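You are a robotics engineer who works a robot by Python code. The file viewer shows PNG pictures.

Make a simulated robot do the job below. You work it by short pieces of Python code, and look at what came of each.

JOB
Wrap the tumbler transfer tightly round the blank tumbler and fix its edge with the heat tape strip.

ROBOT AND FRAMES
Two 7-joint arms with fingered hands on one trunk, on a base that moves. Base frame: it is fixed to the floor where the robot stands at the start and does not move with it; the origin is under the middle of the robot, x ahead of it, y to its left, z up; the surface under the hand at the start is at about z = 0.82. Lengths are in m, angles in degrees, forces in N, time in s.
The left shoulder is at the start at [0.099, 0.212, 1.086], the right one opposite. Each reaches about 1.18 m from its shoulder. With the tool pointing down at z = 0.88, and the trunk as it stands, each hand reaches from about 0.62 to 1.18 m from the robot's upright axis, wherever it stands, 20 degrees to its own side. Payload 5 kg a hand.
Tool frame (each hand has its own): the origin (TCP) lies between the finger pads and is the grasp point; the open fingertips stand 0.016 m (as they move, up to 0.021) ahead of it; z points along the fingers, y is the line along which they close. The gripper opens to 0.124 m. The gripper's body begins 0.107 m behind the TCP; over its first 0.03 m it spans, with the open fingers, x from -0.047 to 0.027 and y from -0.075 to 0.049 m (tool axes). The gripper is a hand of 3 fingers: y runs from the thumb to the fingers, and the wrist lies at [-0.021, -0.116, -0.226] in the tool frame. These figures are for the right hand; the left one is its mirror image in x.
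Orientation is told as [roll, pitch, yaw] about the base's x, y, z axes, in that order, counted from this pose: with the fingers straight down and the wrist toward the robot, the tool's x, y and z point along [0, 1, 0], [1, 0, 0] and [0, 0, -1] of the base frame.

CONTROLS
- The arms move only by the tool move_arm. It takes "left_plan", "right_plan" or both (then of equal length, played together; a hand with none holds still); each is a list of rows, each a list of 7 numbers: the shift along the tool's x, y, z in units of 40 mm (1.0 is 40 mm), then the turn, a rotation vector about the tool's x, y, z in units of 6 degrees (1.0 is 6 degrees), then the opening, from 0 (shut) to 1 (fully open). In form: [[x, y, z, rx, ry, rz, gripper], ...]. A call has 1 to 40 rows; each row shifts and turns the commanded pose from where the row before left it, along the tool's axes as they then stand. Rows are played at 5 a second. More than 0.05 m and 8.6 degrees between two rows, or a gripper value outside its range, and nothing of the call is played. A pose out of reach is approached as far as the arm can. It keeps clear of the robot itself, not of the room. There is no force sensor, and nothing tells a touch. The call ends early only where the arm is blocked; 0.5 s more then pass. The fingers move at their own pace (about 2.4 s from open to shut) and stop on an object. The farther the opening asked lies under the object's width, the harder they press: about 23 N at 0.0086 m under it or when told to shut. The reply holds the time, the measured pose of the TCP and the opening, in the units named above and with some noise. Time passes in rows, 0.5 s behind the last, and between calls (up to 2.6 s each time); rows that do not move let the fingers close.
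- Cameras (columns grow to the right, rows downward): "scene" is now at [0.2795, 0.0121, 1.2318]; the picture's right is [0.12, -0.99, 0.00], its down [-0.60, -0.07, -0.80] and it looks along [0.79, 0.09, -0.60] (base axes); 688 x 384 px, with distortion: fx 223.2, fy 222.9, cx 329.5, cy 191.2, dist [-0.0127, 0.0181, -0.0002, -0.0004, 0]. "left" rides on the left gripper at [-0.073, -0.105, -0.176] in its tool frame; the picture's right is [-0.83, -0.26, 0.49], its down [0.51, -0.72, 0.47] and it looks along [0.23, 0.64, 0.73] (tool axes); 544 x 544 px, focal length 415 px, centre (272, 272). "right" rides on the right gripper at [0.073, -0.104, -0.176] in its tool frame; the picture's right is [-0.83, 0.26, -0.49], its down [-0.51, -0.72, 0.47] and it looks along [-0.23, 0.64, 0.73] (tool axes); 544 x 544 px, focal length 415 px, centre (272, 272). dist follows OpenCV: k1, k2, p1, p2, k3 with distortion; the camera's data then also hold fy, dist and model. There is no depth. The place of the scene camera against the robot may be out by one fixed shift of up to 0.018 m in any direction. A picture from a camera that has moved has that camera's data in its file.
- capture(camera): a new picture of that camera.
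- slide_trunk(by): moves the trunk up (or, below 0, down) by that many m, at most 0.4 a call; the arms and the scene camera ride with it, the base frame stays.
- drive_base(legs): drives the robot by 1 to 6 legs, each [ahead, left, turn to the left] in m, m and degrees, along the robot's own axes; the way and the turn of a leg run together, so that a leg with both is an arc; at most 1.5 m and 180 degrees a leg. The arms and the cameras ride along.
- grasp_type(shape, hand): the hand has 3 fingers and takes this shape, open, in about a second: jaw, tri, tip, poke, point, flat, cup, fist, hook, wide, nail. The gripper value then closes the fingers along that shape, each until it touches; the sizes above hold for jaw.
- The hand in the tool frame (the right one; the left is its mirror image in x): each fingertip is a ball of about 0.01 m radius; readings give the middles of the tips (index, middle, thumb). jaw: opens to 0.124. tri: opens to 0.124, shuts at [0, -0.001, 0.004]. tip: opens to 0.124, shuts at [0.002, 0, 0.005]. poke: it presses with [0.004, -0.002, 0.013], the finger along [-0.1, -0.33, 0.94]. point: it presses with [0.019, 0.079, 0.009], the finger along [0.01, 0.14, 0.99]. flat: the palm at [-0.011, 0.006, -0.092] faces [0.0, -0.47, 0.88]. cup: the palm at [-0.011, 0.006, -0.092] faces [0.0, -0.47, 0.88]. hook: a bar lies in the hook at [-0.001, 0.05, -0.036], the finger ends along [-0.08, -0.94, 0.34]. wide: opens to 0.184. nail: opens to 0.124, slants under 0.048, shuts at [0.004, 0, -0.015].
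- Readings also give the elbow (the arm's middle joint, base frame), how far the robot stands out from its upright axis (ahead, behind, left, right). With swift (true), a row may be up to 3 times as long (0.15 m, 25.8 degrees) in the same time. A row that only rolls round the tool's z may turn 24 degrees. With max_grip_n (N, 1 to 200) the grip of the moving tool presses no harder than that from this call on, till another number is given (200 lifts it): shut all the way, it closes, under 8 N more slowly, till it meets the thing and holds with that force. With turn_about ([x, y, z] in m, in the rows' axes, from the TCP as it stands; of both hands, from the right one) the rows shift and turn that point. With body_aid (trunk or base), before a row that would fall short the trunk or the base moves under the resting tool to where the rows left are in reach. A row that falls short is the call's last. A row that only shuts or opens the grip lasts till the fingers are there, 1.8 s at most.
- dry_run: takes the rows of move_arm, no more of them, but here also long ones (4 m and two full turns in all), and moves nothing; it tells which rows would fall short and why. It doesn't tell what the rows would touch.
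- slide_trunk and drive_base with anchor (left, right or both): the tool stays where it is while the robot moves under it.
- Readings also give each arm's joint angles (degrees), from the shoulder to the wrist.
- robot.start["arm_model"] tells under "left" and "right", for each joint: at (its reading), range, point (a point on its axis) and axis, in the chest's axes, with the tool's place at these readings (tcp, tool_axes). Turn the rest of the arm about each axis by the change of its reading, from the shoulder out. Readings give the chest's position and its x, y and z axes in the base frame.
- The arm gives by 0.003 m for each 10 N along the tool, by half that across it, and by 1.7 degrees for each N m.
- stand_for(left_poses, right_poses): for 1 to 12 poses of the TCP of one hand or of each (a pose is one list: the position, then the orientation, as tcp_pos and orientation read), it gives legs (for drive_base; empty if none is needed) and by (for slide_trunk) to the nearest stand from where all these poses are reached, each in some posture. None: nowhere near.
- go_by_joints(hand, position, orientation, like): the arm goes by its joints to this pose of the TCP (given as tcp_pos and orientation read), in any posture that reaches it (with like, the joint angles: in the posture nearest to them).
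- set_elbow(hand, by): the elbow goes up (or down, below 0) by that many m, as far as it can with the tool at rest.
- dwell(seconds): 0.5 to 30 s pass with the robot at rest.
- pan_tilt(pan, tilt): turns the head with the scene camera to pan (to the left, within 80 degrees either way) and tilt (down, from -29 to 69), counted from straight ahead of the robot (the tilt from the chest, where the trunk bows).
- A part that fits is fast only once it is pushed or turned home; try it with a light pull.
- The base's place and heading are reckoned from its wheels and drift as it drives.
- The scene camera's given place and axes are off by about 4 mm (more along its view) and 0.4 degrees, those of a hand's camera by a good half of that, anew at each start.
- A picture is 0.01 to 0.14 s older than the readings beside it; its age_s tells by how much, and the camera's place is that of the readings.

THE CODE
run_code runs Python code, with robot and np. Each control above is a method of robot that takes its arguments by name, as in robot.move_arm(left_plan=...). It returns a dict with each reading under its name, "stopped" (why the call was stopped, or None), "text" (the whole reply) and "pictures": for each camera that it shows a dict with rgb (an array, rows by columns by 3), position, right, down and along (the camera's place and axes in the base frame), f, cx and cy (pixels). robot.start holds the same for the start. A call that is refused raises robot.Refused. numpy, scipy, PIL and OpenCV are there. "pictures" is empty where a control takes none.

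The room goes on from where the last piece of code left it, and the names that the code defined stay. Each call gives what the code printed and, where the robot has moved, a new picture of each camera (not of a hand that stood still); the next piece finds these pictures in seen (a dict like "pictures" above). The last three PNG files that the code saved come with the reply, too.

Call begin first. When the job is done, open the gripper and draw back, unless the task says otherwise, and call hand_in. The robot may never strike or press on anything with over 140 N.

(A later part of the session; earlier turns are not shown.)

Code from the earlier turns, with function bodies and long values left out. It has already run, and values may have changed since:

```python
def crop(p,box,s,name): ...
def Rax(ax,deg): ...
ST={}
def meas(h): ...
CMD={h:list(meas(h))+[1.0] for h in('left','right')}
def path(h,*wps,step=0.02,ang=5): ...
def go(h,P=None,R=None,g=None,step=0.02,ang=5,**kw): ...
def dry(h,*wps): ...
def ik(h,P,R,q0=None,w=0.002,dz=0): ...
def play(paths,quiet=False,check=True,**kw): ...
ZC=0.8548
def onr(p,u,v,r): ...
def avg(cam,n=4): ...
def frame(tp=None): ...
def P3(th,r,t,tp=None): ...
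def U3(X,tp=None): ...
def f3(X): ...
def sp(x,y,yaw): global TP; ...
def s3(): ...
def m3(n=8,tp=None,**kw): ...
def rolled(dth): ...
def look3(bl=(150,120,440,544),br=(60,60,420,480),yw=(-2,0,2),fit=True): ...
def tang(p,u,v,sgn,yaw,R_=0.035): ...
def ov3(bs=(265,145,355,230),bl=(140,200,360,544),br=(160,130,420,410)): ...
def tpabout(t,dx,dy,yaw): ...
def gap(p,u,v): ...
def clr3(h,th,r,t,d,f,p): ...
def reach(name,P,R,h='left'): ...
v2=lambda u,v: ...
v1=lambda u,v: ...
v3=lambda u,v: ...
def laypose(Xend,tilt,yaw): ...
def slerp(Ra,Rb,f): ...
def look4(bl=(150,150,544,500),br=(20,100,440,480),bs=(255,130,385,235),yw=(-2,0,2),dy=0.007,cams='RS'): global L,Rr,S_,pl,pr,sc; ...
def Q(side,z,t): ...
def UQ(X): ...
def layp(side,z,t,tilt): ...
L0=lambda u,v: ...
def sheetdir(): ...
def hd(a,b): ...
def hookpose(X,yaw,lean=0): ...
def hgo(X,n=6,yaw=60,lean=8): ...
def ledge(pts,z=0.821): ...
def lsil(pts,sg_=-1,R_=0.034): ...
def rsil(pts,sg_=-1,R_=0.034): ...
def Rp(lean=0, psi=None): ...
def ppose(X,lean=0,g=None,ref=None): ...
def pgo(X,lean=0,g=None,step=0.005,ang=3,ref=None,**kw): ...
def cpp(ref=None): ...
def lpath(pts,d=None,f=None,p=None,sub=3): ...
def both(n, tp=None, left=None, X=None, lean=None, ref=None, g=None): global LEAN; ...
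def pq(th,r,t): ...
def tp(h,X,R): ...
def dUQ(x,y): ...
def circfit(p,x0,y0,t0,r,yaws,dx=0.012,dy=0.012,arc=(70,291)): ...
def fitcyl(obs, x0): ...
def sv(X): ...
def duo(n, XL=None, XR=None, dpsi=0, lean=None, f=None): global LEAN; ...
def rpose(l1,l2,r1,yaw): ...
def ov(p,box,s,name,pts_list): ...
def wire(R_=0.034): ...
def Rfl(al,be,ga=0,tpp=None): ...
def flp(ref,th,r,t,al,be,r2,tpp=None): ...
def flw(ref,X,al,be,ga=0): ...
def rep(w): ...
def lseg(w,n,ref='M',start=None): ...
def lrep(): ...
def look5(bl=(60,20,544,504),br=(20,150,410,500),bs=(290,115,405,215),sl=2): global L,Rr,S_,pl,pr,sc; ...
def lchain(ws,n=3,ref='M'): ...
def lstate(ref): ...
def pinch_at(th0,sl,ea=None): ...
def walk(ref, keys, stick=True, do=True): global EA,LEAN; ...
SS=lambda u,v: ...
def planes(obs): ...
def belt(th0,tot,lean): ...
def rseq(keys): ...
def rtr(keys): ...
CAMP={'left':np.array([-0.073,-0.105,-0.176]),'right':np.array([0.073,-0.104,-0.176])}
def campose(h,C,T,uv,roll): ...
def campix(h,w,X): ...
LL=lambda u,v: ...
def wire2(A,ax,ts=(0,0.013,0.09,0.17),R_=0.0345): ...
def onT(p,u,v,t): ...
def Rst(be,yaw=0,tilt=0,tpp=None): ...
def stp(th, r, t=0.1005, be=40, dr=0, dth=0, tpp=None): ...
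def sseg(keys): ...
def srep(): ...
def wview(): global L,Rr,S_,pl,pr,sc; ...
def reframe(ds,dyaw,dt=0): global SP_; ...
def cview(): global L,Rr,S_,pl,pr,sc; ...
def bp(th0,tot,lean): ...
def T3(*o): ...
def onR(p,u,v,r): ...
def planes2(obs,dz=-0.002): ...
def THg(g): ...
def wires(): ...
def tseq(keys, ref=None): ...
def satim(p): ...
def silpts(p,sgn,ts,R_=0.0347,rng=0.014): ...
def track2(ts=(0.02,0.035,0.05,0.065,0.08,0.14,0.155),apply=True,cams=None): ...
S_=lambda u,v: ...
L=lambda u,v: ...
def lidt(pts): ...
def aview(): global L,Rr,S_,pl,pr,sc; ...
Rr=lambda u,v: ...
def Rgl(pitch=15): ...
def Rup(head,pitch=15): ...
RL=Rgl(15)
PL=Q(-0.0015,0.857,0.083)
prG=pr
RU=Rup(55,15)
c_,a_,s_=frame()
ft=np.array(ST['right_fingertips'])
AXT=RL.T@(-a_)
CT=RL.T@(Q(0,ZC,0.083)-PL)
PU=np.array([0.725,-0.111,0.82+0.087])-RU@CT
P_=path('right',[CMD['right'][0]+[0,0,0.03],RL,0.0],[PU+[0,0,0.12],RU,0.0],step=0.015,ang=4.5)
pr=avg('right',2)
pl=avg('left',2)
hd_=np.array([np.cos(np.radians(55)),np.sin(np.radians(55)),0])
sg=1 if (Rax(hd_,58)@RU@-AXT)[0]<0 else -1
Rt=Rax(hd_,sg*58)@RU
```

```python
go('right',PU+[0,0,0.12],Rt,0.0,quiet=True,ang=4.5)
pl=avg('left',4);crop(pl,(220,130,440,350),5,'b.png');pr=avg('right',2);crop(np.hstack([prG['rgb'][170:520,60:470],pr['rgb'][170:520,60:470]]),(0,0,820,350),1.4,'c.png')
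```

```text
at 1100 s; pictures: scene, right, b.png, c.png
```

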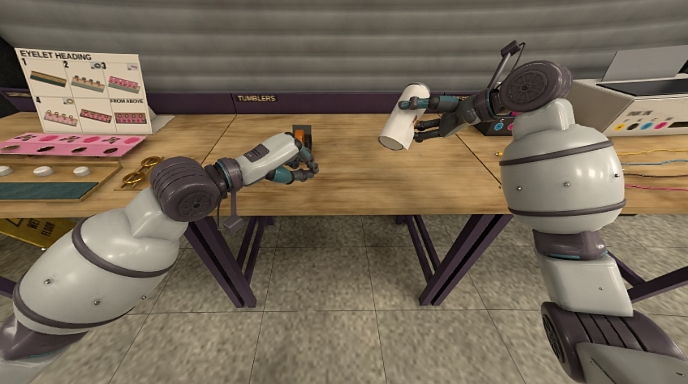

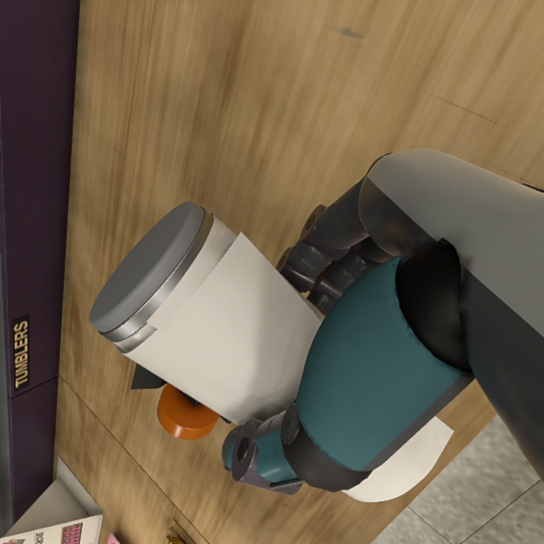

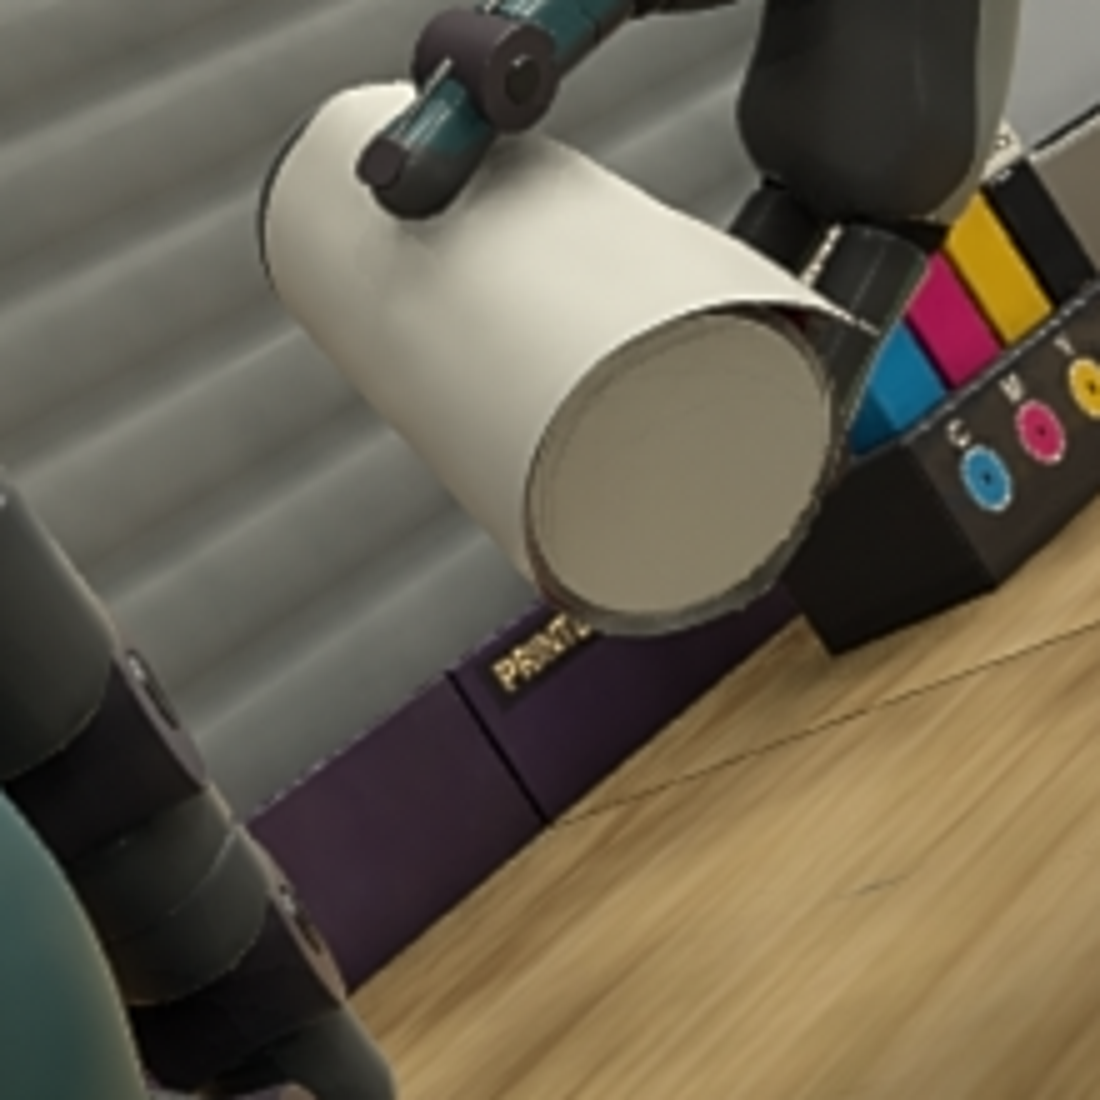

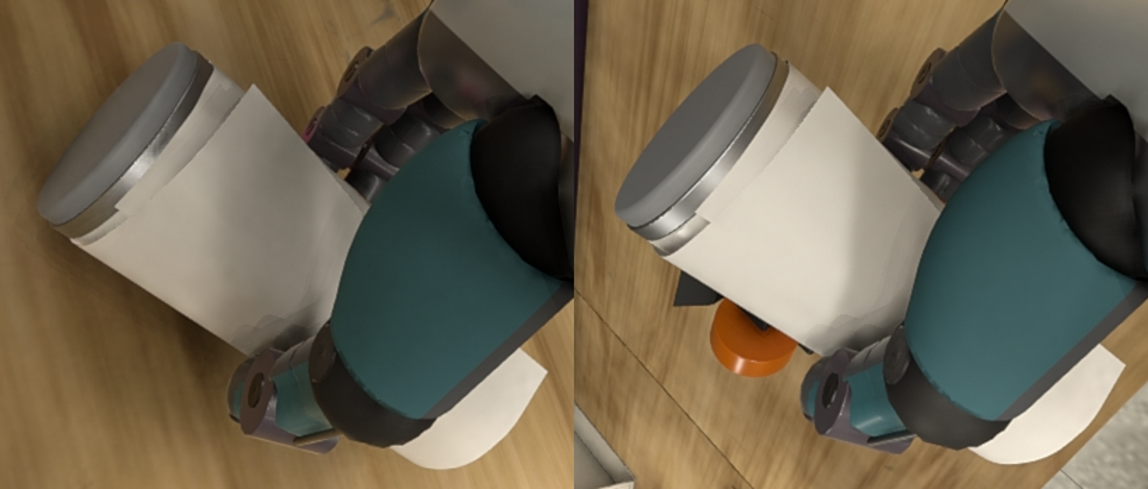

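```python
import inspect
r=go('right',PU+np.array([0,0,0.12]),RU,0.0,ang=4.5)
r=go('right',PU+np.array([0,0,0.03]),RU,0.0,step=0.01)
pl=avg('left',4); ps=avg('scene',4)
crop(pl,(150,100,500,500),3,'a.png')
crop(ps,(280,60,520,300),4,'b.png')
```

```text
right P [ 0.7253 -0.1164  1.0257] o [ 74.6  -0.2 -35.5] gap 0.0628 err mm [-1.3 -1.6 -1.3] deg 0.7 q [58.8, 34.8, -10.3, 118.2, 32.3, -53.7, 94.0] elb [ 0.183 -0.386  0.802]
right P [ 0.726  -0.1149  0.9367] o [ 74.7  -0.  -35.6] gap 0.0629 err mm [-0.7 -0.  -0.3] deg 0.7 q [51.1, 33.2, -10.8, 115.1, 29.4, -44.3, 91.5] elb [ 0.143 -0.376  0.767]
at 1106 s; pictures: scene, right, a.png, b.png
```

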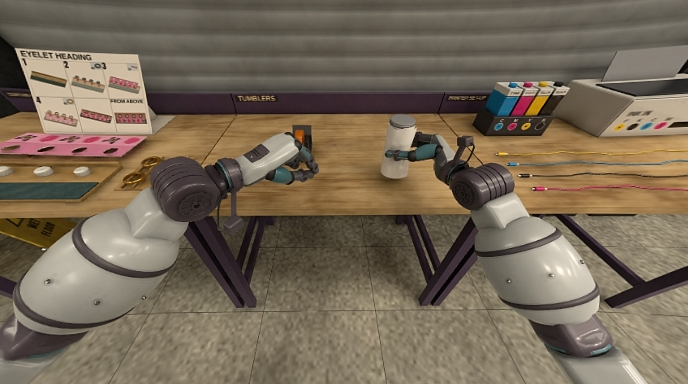

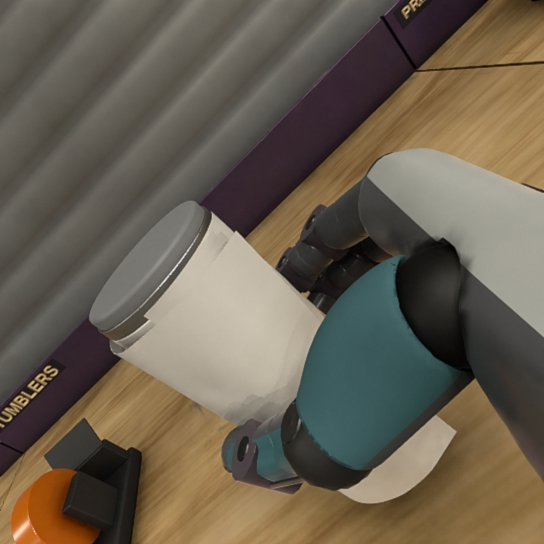

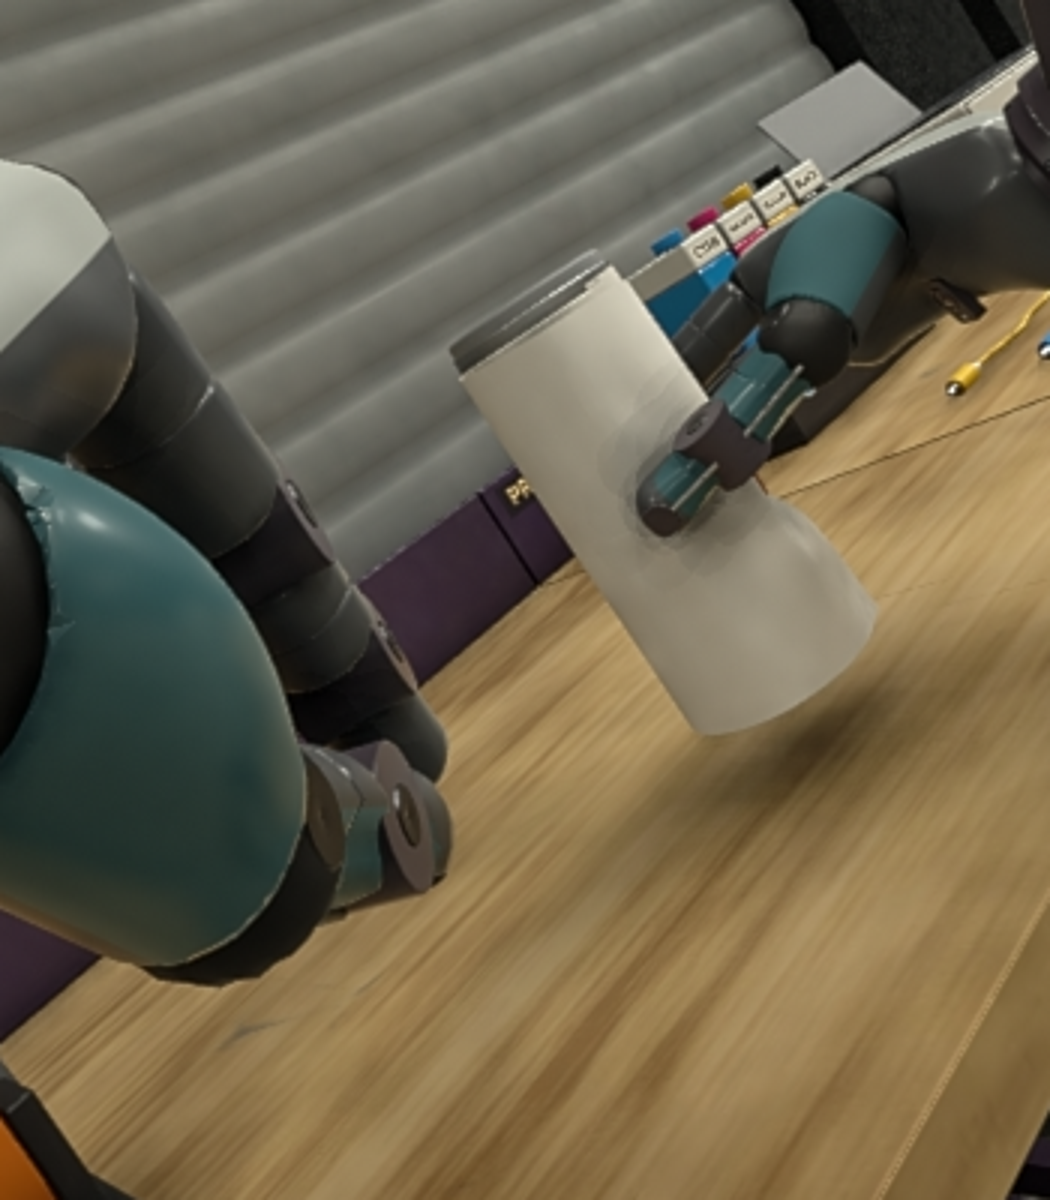

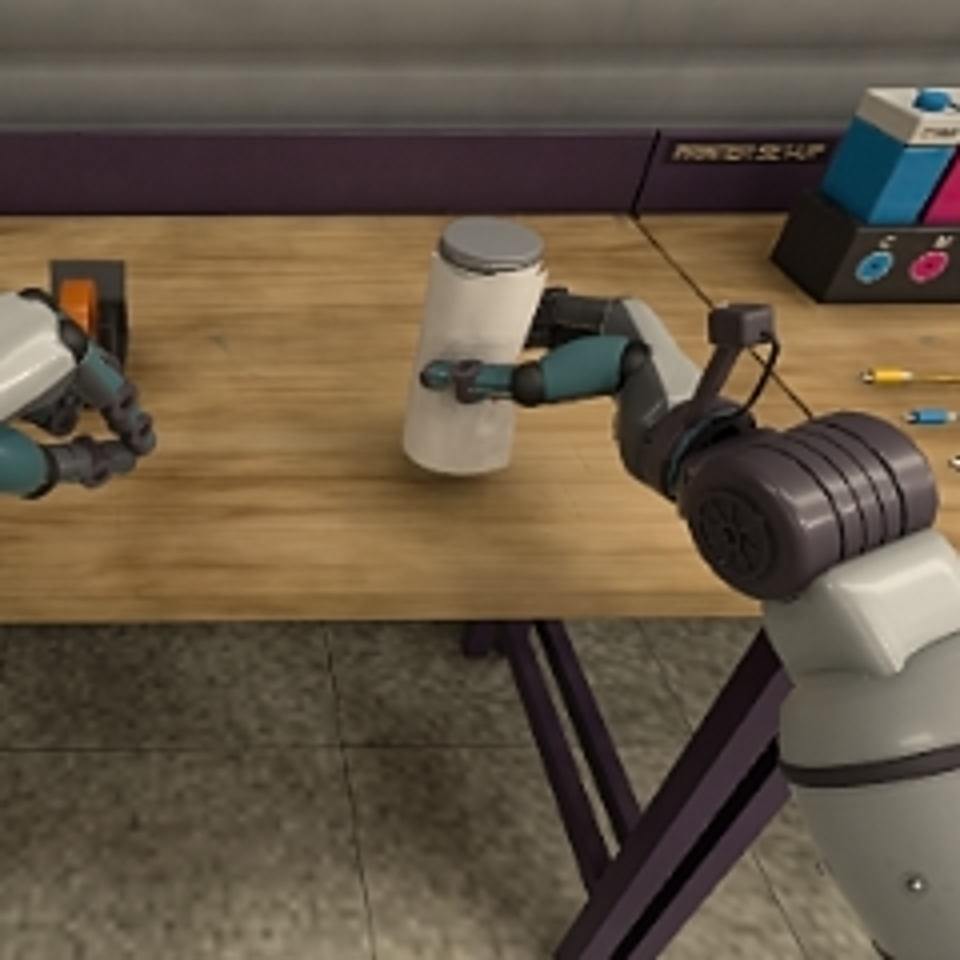

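```python
def cyl(c,R=0.034,L=0.17,ax=np.array([0,0,1.])):
    ax=ax/np.linalg.norm(ax)
    u=np.cross(ax,[1,0,0]);u/=np.linalg.norm(u);v=np.cross(ax,u)
    t=np.linspace(0,2*np.pi,49)
    ring=lambda cc:[cc+R*(np.cos(a)*u+np.sin(a)*v) for a in t]
    return [(ring(c+ax*L/2),'red'),(ring(c-ax*L/2),'red'),([c-ax*L/2,c+ax*L/2],'lime')]
P,R=meas('right'); c=P+R@CT; ax=R@AXT
print(c,ax)
pr=avg('right',4)
ov(pl,(270,150,470,380),5,'a.png',cyl(c,ax=ax))
ov(ps,(360,100,440,200),10,'b.png',cyl(c,ax=ax))
ov(pr,(60,160,500,544),2.4,'c.png',cyl(c,ax=ax))
```

```text
[ 0.7243 -0.111   0.9367] [0.003  0.0043 1.    ]
at 1108 s; pictures: a.png, b.png, c.png
```

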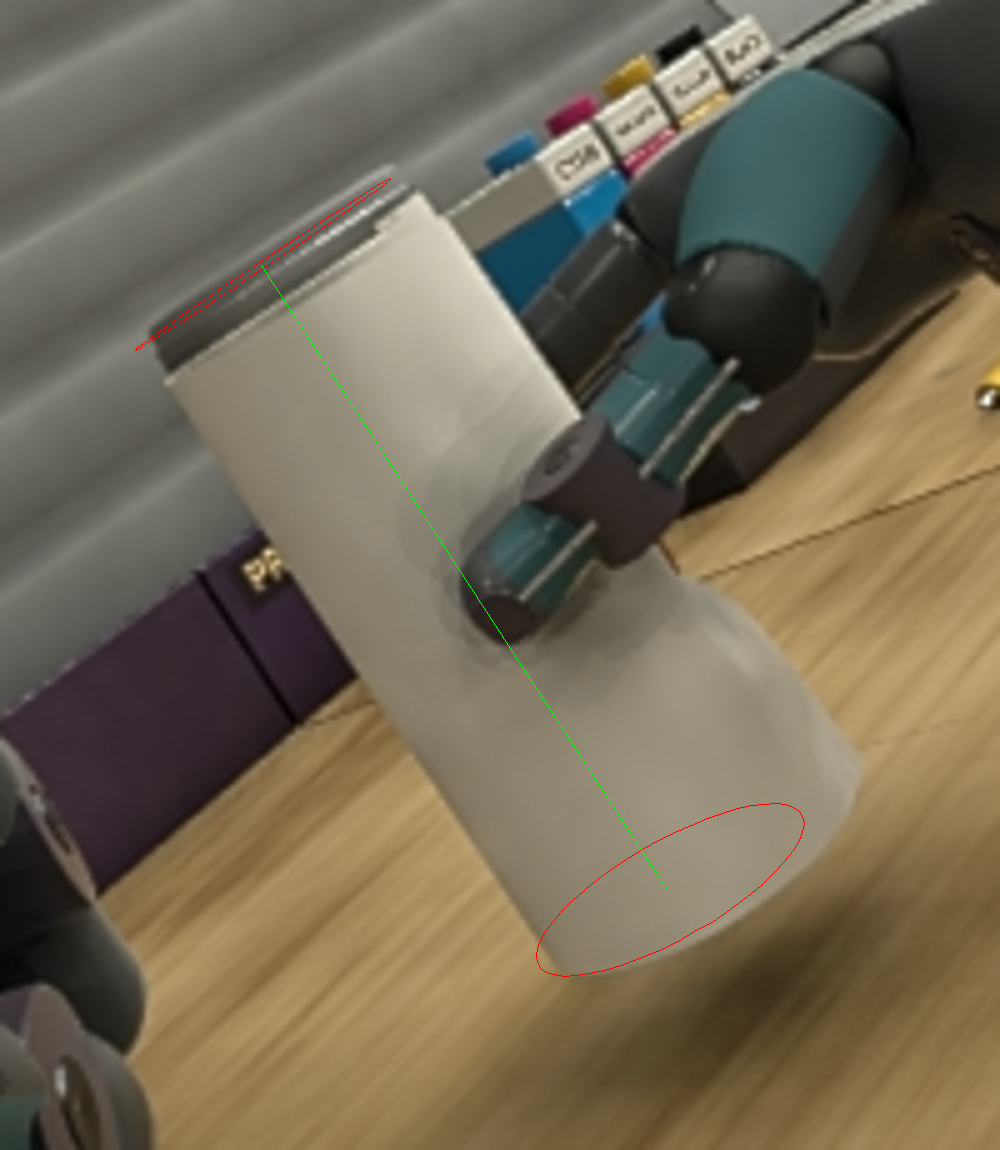

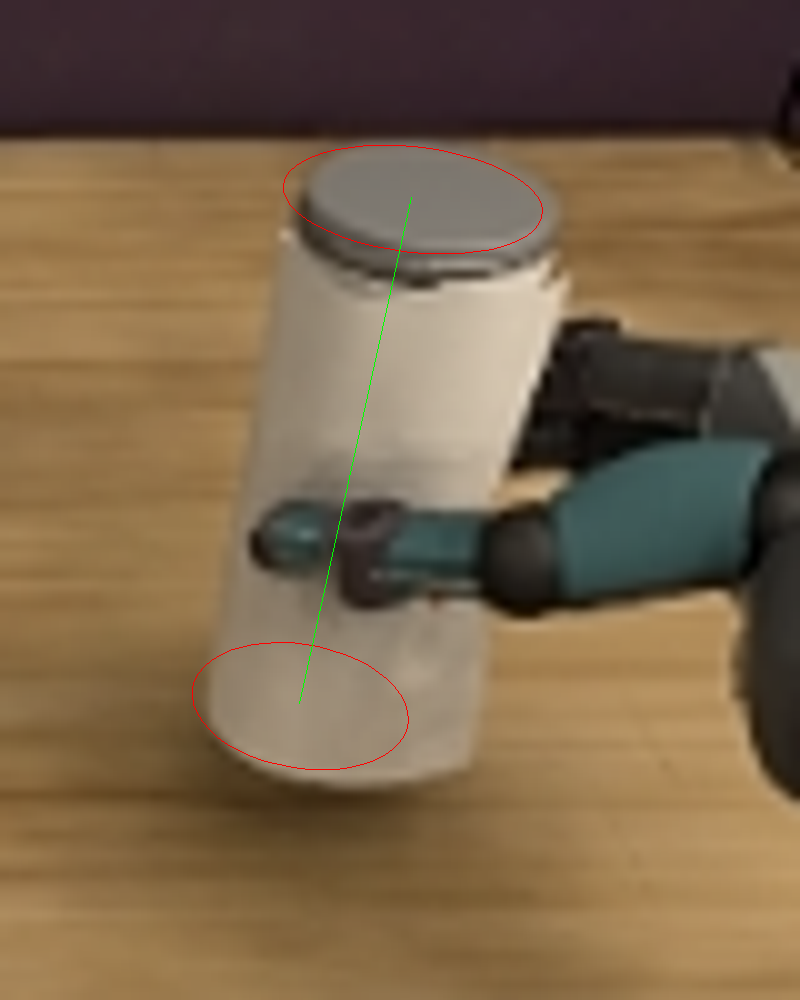

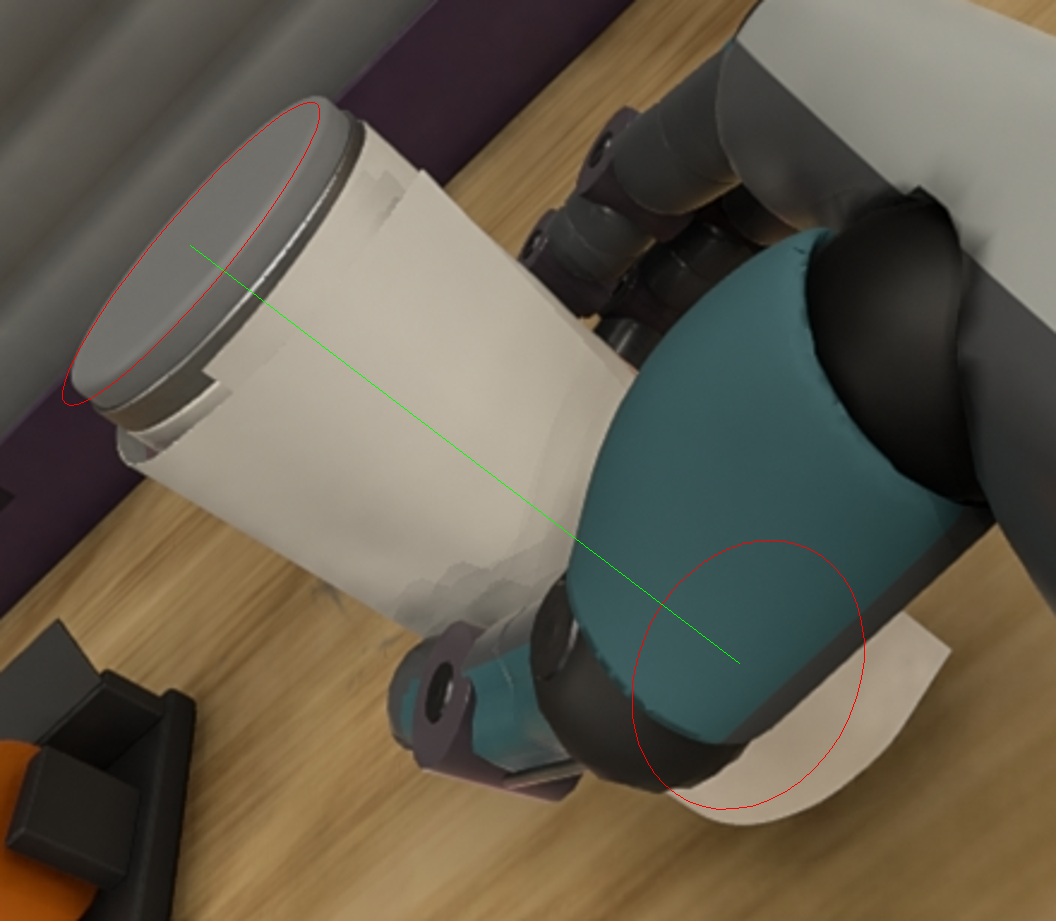

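```python
PU2=PU+np.array([0.001,0.002,0])
r=go('right',PU2+np.array([0,0,0.008]),RU,0.0,step=0.005)
pl1=avg('left',4)
r=go('right',PU2+np.array([0,0,0.002]),RU,0.0,step=0.002)
pl=avg('left',4); pr=avg('right',4)
P,R=meas('right'); c=P+R@CT; ax=R@AXT
print(c,ax)
tb=[( [np.array([c[0],c[1],0.82])+0.034*np.array([np.cos(a),np.sin(a),0]) for a in np.linspace(0,6.29,49)],'blue')]
ov(pl1,(280,170,480,400),5,'a.png',tb)
ov(pl,(280,170,480,400),5,'b.png',cyl(c,ax=ax)+tb)
ov(pr,(60,160,500,544),2.4,'c.png',cyl(c,ax=ax)+tb)
```

```text
right P [ 0.7284 -0.1137  0.9143] o [ 74.7  -0.  -35.6] gap 0.0629 err mm [ 0.8 -0.9 -0.7] deg 0.7 q [49.7, 32.4, -11.2, 113.8, 28.7, -42.1, 90.6] elb [ 0.132 -0.37   0.762]
right P [ 0.7277 -0.1154  0.9087] o [ 74.7  -0.  -35.6] gap 0.0629 err mm [ 0.1 -2.6 -0.3] deg 0.7 q [49.3, 32.4, -11.2, 113.4, 28.8, -41.4, 90.3] elb [ 0.128 -0.373  0.758]
[ 0.7261 -0.1116  0.9087] [0.003  0.0043 1.    ]
at 1116 s; pictures: scene, right, a.png, b.png, c.png
```

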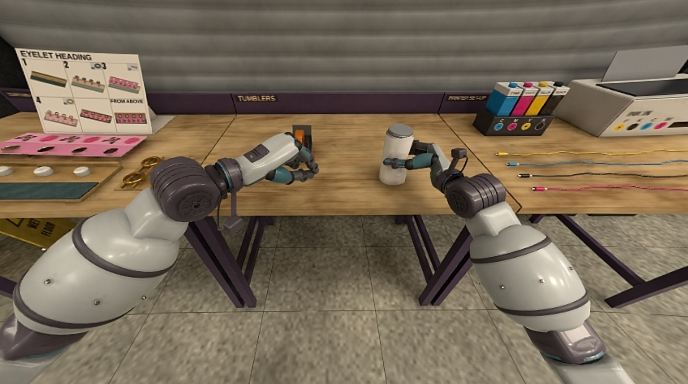

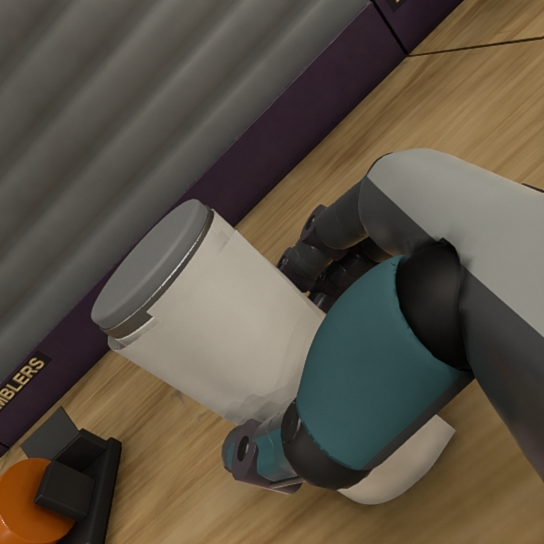

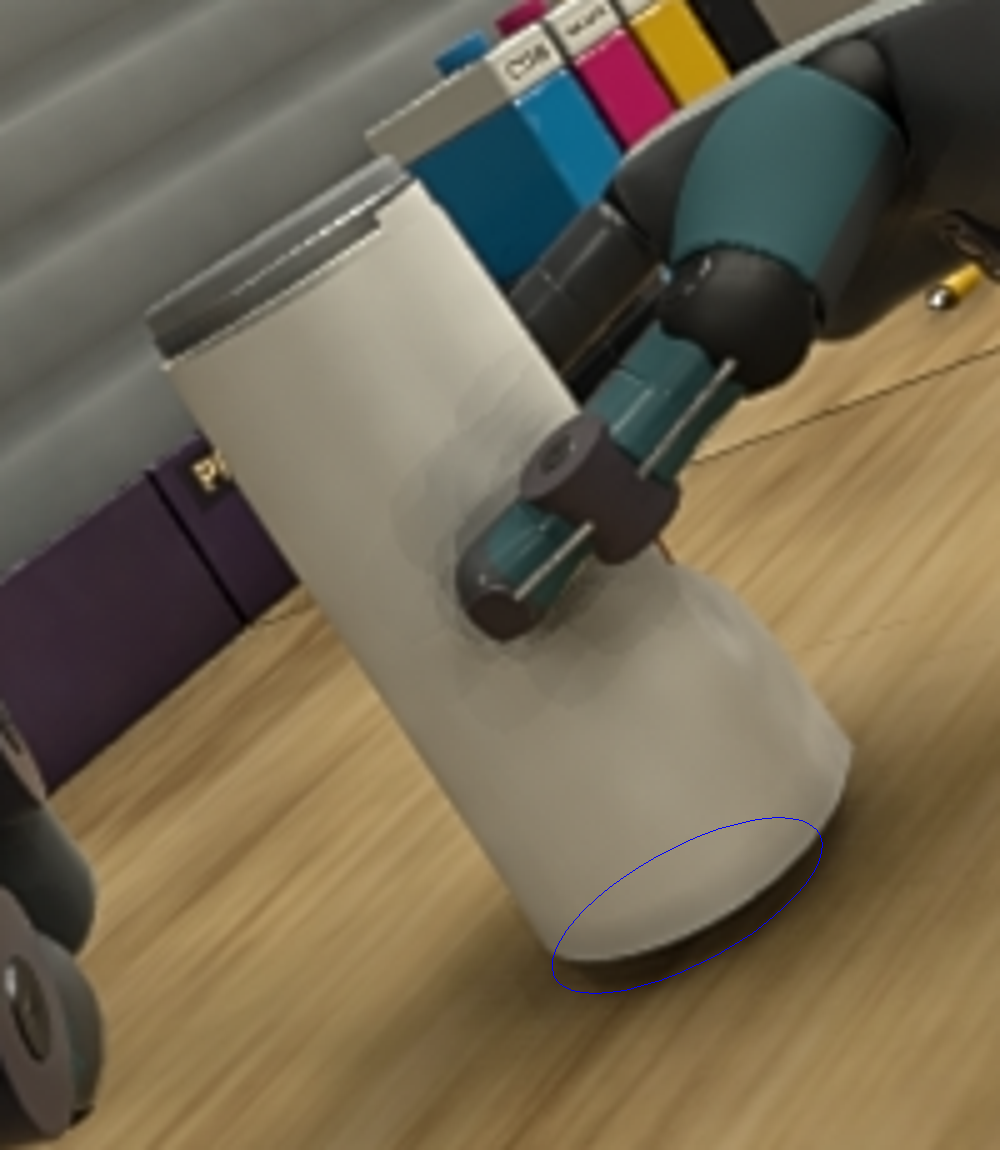

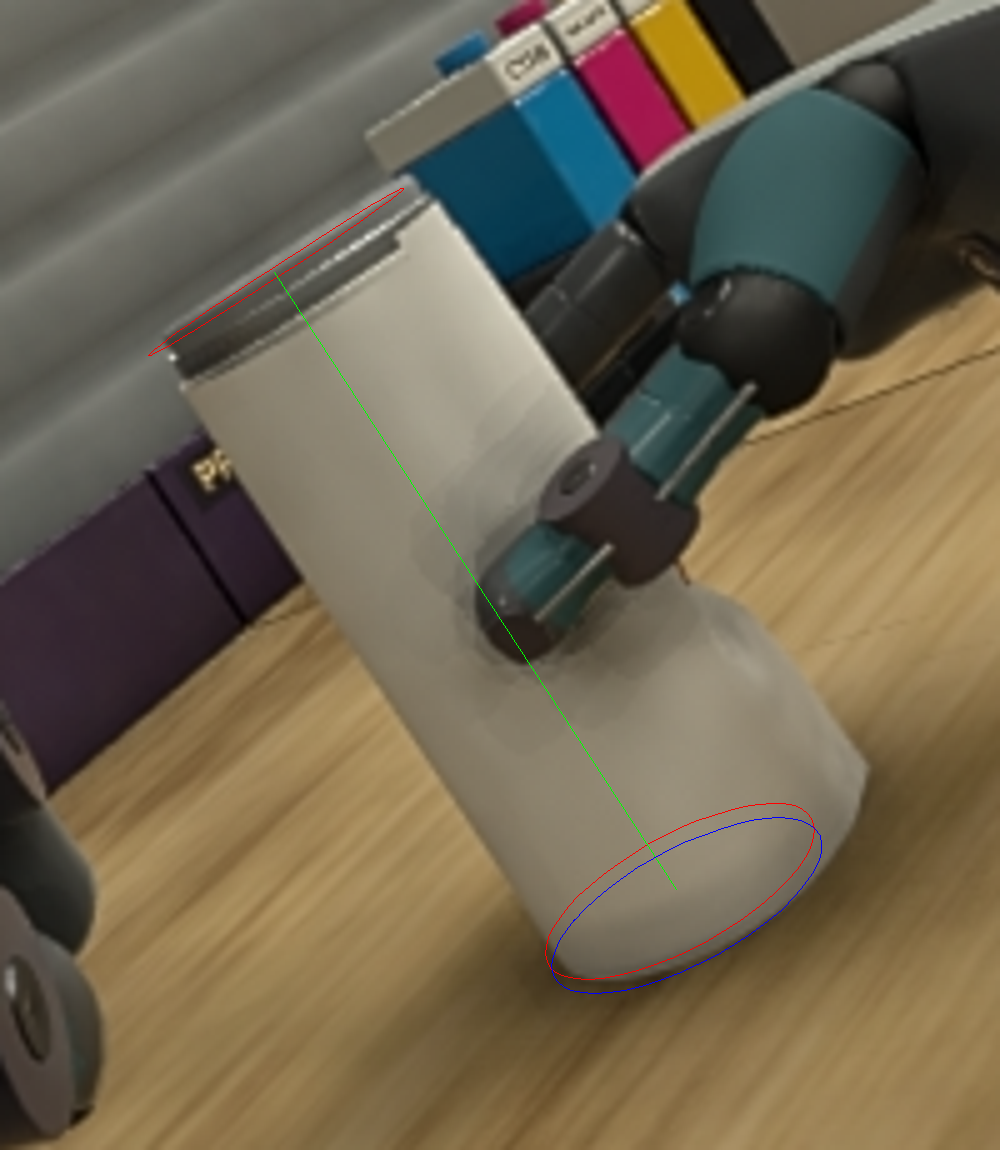

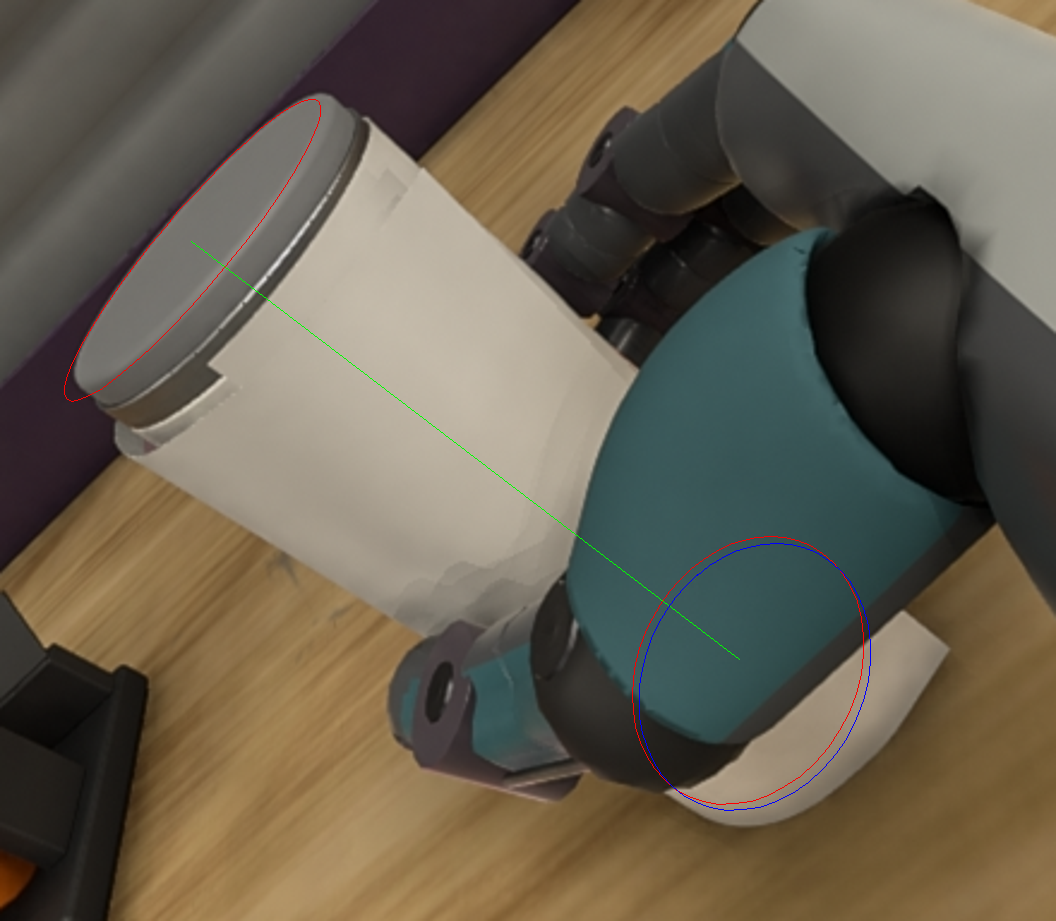

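```python
r=go('right',PU2+np.array([0,0,-0.0005]),RU,0.0,step=0.001)
pl=avg('left',4); pr=avg('right',4)
P,R=meas('right'); c=P+R@CT; ax=R@AXT
print(c,ax)
ov(pl,(280,170,480,400),5,'b.png',cyl(c,ax=ax)+tb)
ov(pr,(60,160,500,544),2.4,'c.png',cyl(c,ax=ax)+tb)
```

```text
right P [ 0.7278 -0.1146  0.9067] o [ 74.7  -0.  -35.6] gap 0.0629 err mm [ 0.1 -1.7  0.2] deg 0.7 q [49.1, 32.3, -11.1, 113.4, 28.7, -41.3, 90.3] elb [ 0.126 -0.369  0.76 ]
[ 0.7261 -0.1107  0.9067] [0.003  0.0043 1.    ]
at 1117 s; pictures: scene, b.png, c.png
```

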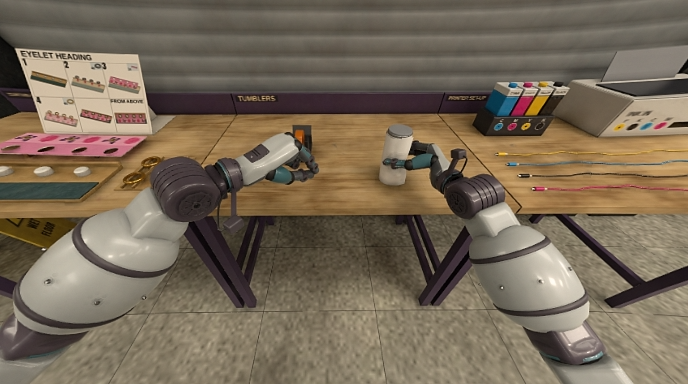

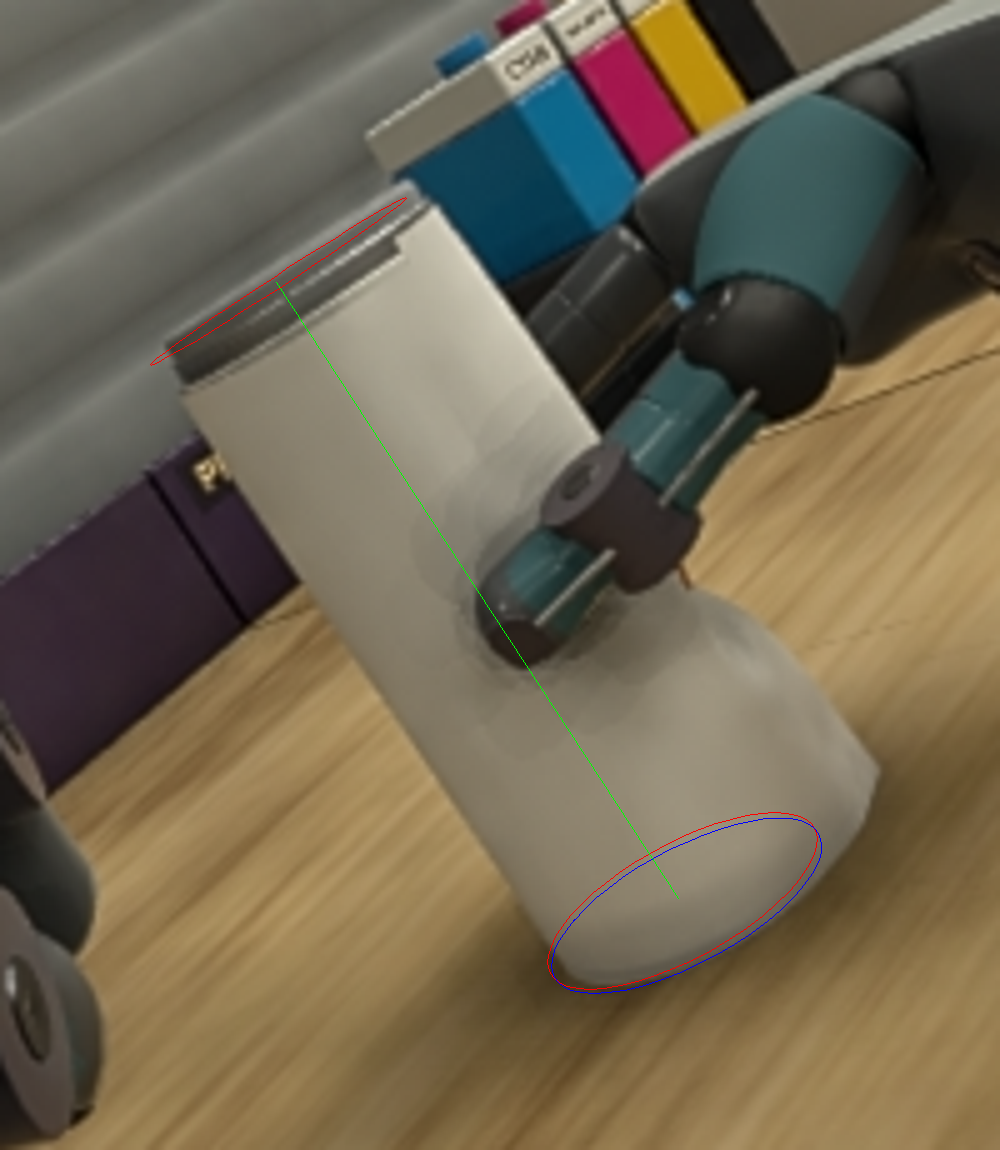

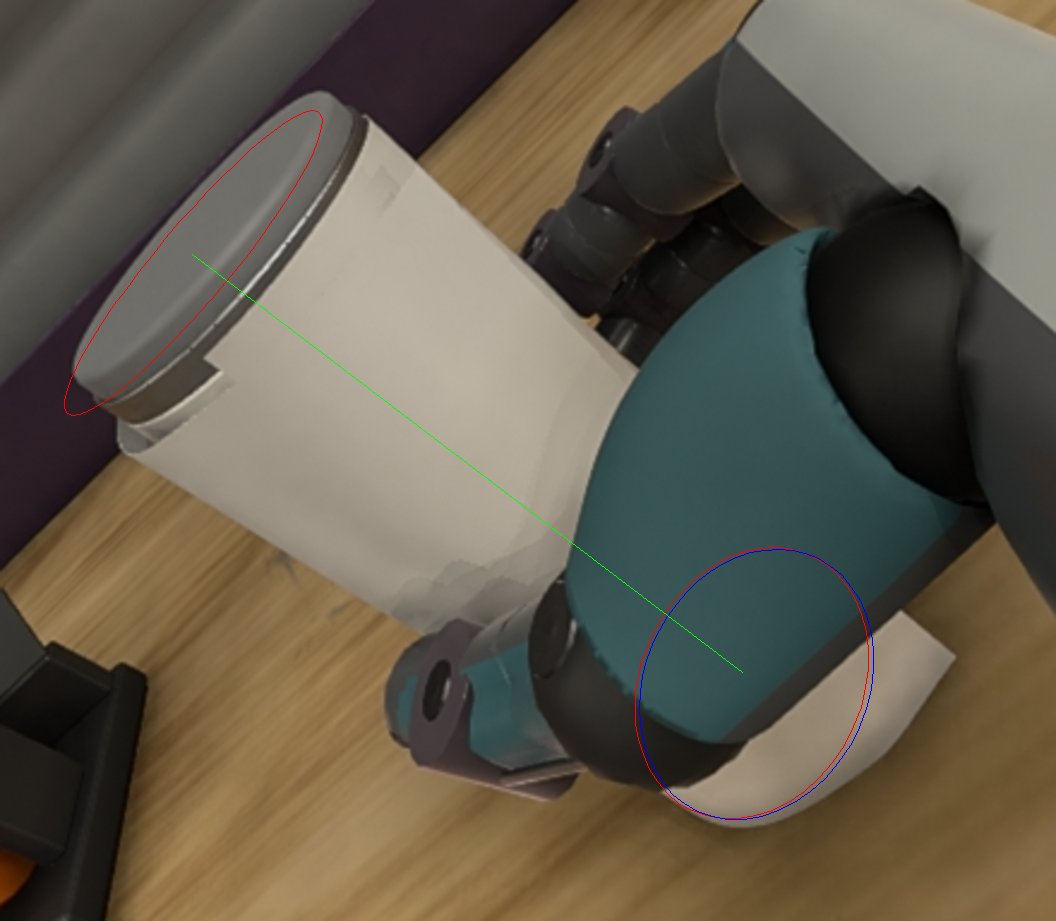

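```python
Pc=CMD['right'][0].copy()
for g in (0.48,0.52,0.56,0.60):
    r=play({'right':[(Pc,RU,g)]*2})
pl=avg('left',4); pr=avg('right',4)
ov(pl,(280,170,480,400),5,'b.png',cyl(c,ax=ax)+tb)
ov(pr,(60,160,500,544),2.4,'c.png',cyl(c,ax=ax)+tb)
```

```text
right P [ 0.7279 -0.1147  0.9062] o [ 74.7   0.1 -35.6] gap 0.0631 err mm [ 0.3 -1.9 -0.3] deg 0.7 q [49.1, 32.3, -11.2, 113.3, 28.7, -41.3, 90.2] elb [ 0.126 -0.369  0.76 ]
right P [ 0.7276 -0.1145  0.9063] o [ 74.7   0.1 -35.6] gap 0.0663 err mm [-0.  -1.7 -0.2] deg 0.7 q [49.1, 32.3, -11.2, 113.4, 28.7, -41.3, 90.3] elb [ 0.126 -0.369  0.76 ]
right P [ 0.7278 -0.1146  0.9062] o [ 74.7  -0.  -35.6] gap 0.069 err mm [ 0.1 -1.7 -0.3] deg 0.7 q [49.1, 32.3, -11.2, 113.3, 28.7, -41.2, 90.2] elb [ 0.126 -0.369  0.76 ]
right P [ 0.7279 -0.1139  0.9068] o [ 74.7  -0.  -35.6] gap 0.0744 err mm [ 0.3 -1.   0.3] deg 0.7 q [49.1, 32.3, -11.2, 113.3, 28.7, -41.2, 90.2] elb [ 0.126 -0.369  0.76 ]
at 1121 s; pictures: scene, right, b.png, c.png
```

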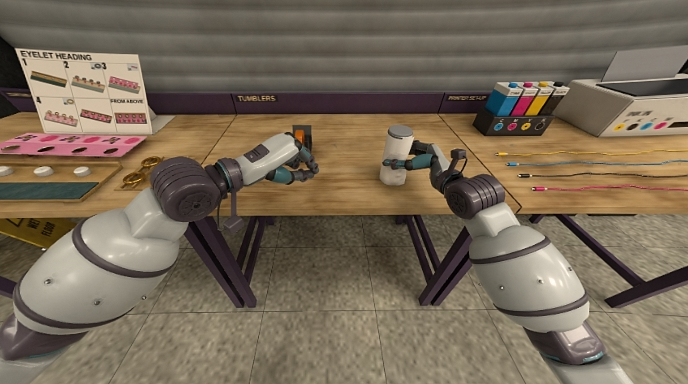

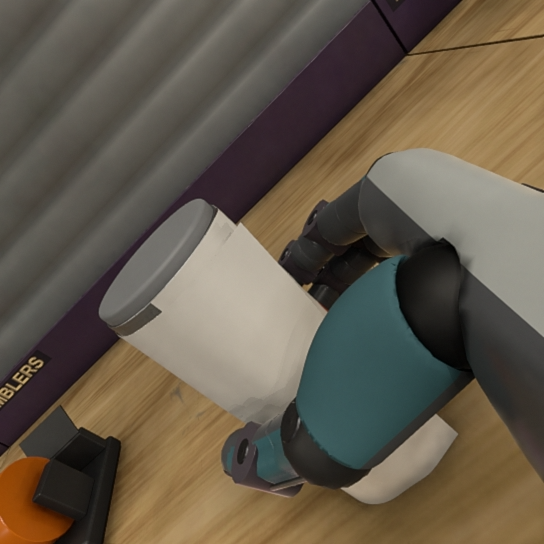

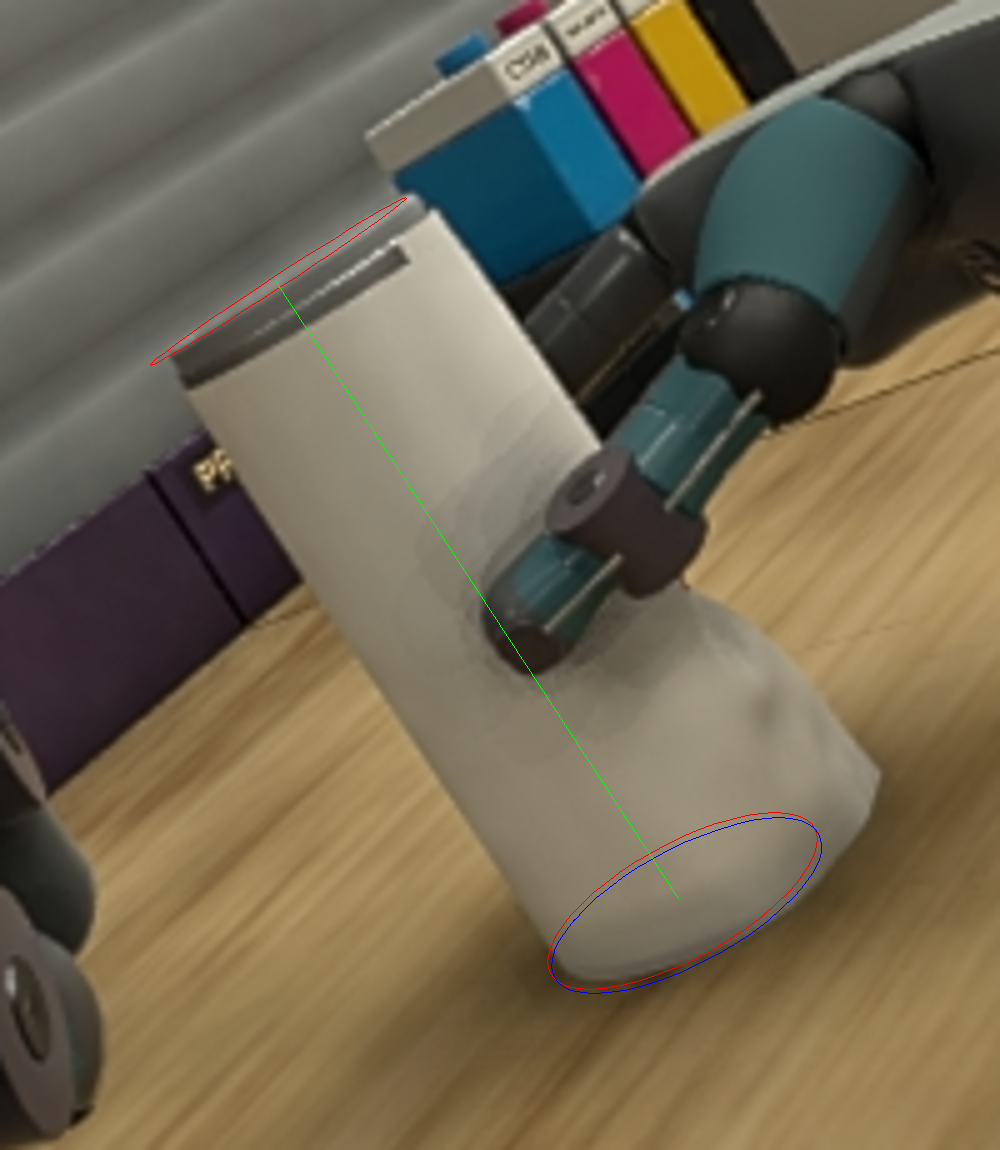

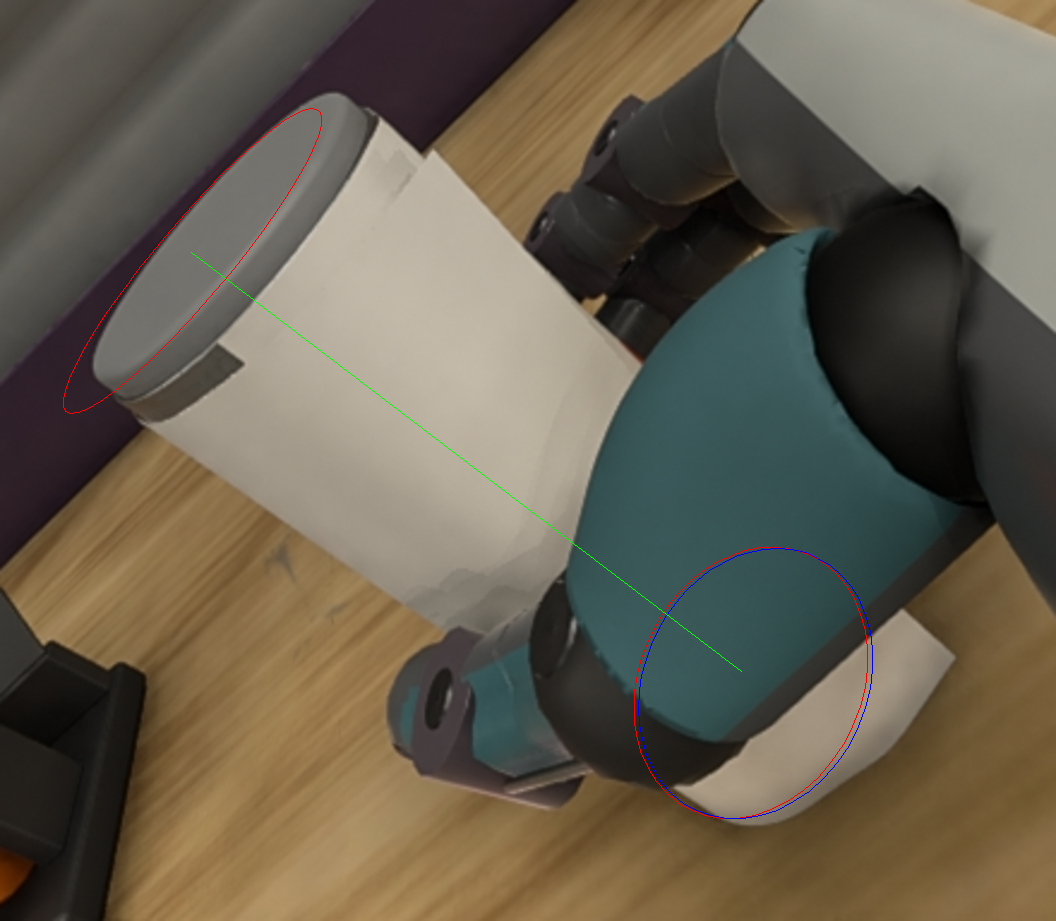

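```python
for g in (0.68,0.8,1.0):
    r=play({'right':[(Pc,RU,g)]*2})
pl=avg('left',4); pr=avg('right',4)
ov(pl,(280,170,480,400),5,'b.png',cyl(c,ax=ax)+tb)
ov(pr,(60,160,500,544),2.4,'c.png',cyl(c,ax=ax)+tb)
```

```text
right P [ 0.7279 -0.1139  0.9068] o [ 74.7  -0.  -35.6] gap 0.0847 err mm [ 0.3 -1.   0.3] deg 0.7 q [49.1, 32.3, -11.2, 113.3, 28.7, -41.2, 90.2] elb [ 0.126 -0.369  0.76 ]
right P [ 0.7279 -0.1139  0.9068] o [ 74.7  -0.  -35.6] gap 0.1001 err mm [ 0.3 -1.   0.3] deg 0.7 q [49.1, 32.3, -11.2, 113.3, 28.7, -41.2, 90.2] elb [ 0.126 -0.369  0.76 ]
right P [ 0.7279 -0.1139  0.9068] o [ 74.7  -0.  -35.6] gap 0.1163 err mm [ 0.3 -1.   0.3] deg 0.7 q [49.1, 32.3, -11.2, 113.3, 28.7, -41.2, 90.2] elb [ 0.126 -0.369  0.76 ]
at 1130 s; pictures: scene, right, b.png, c.png
```

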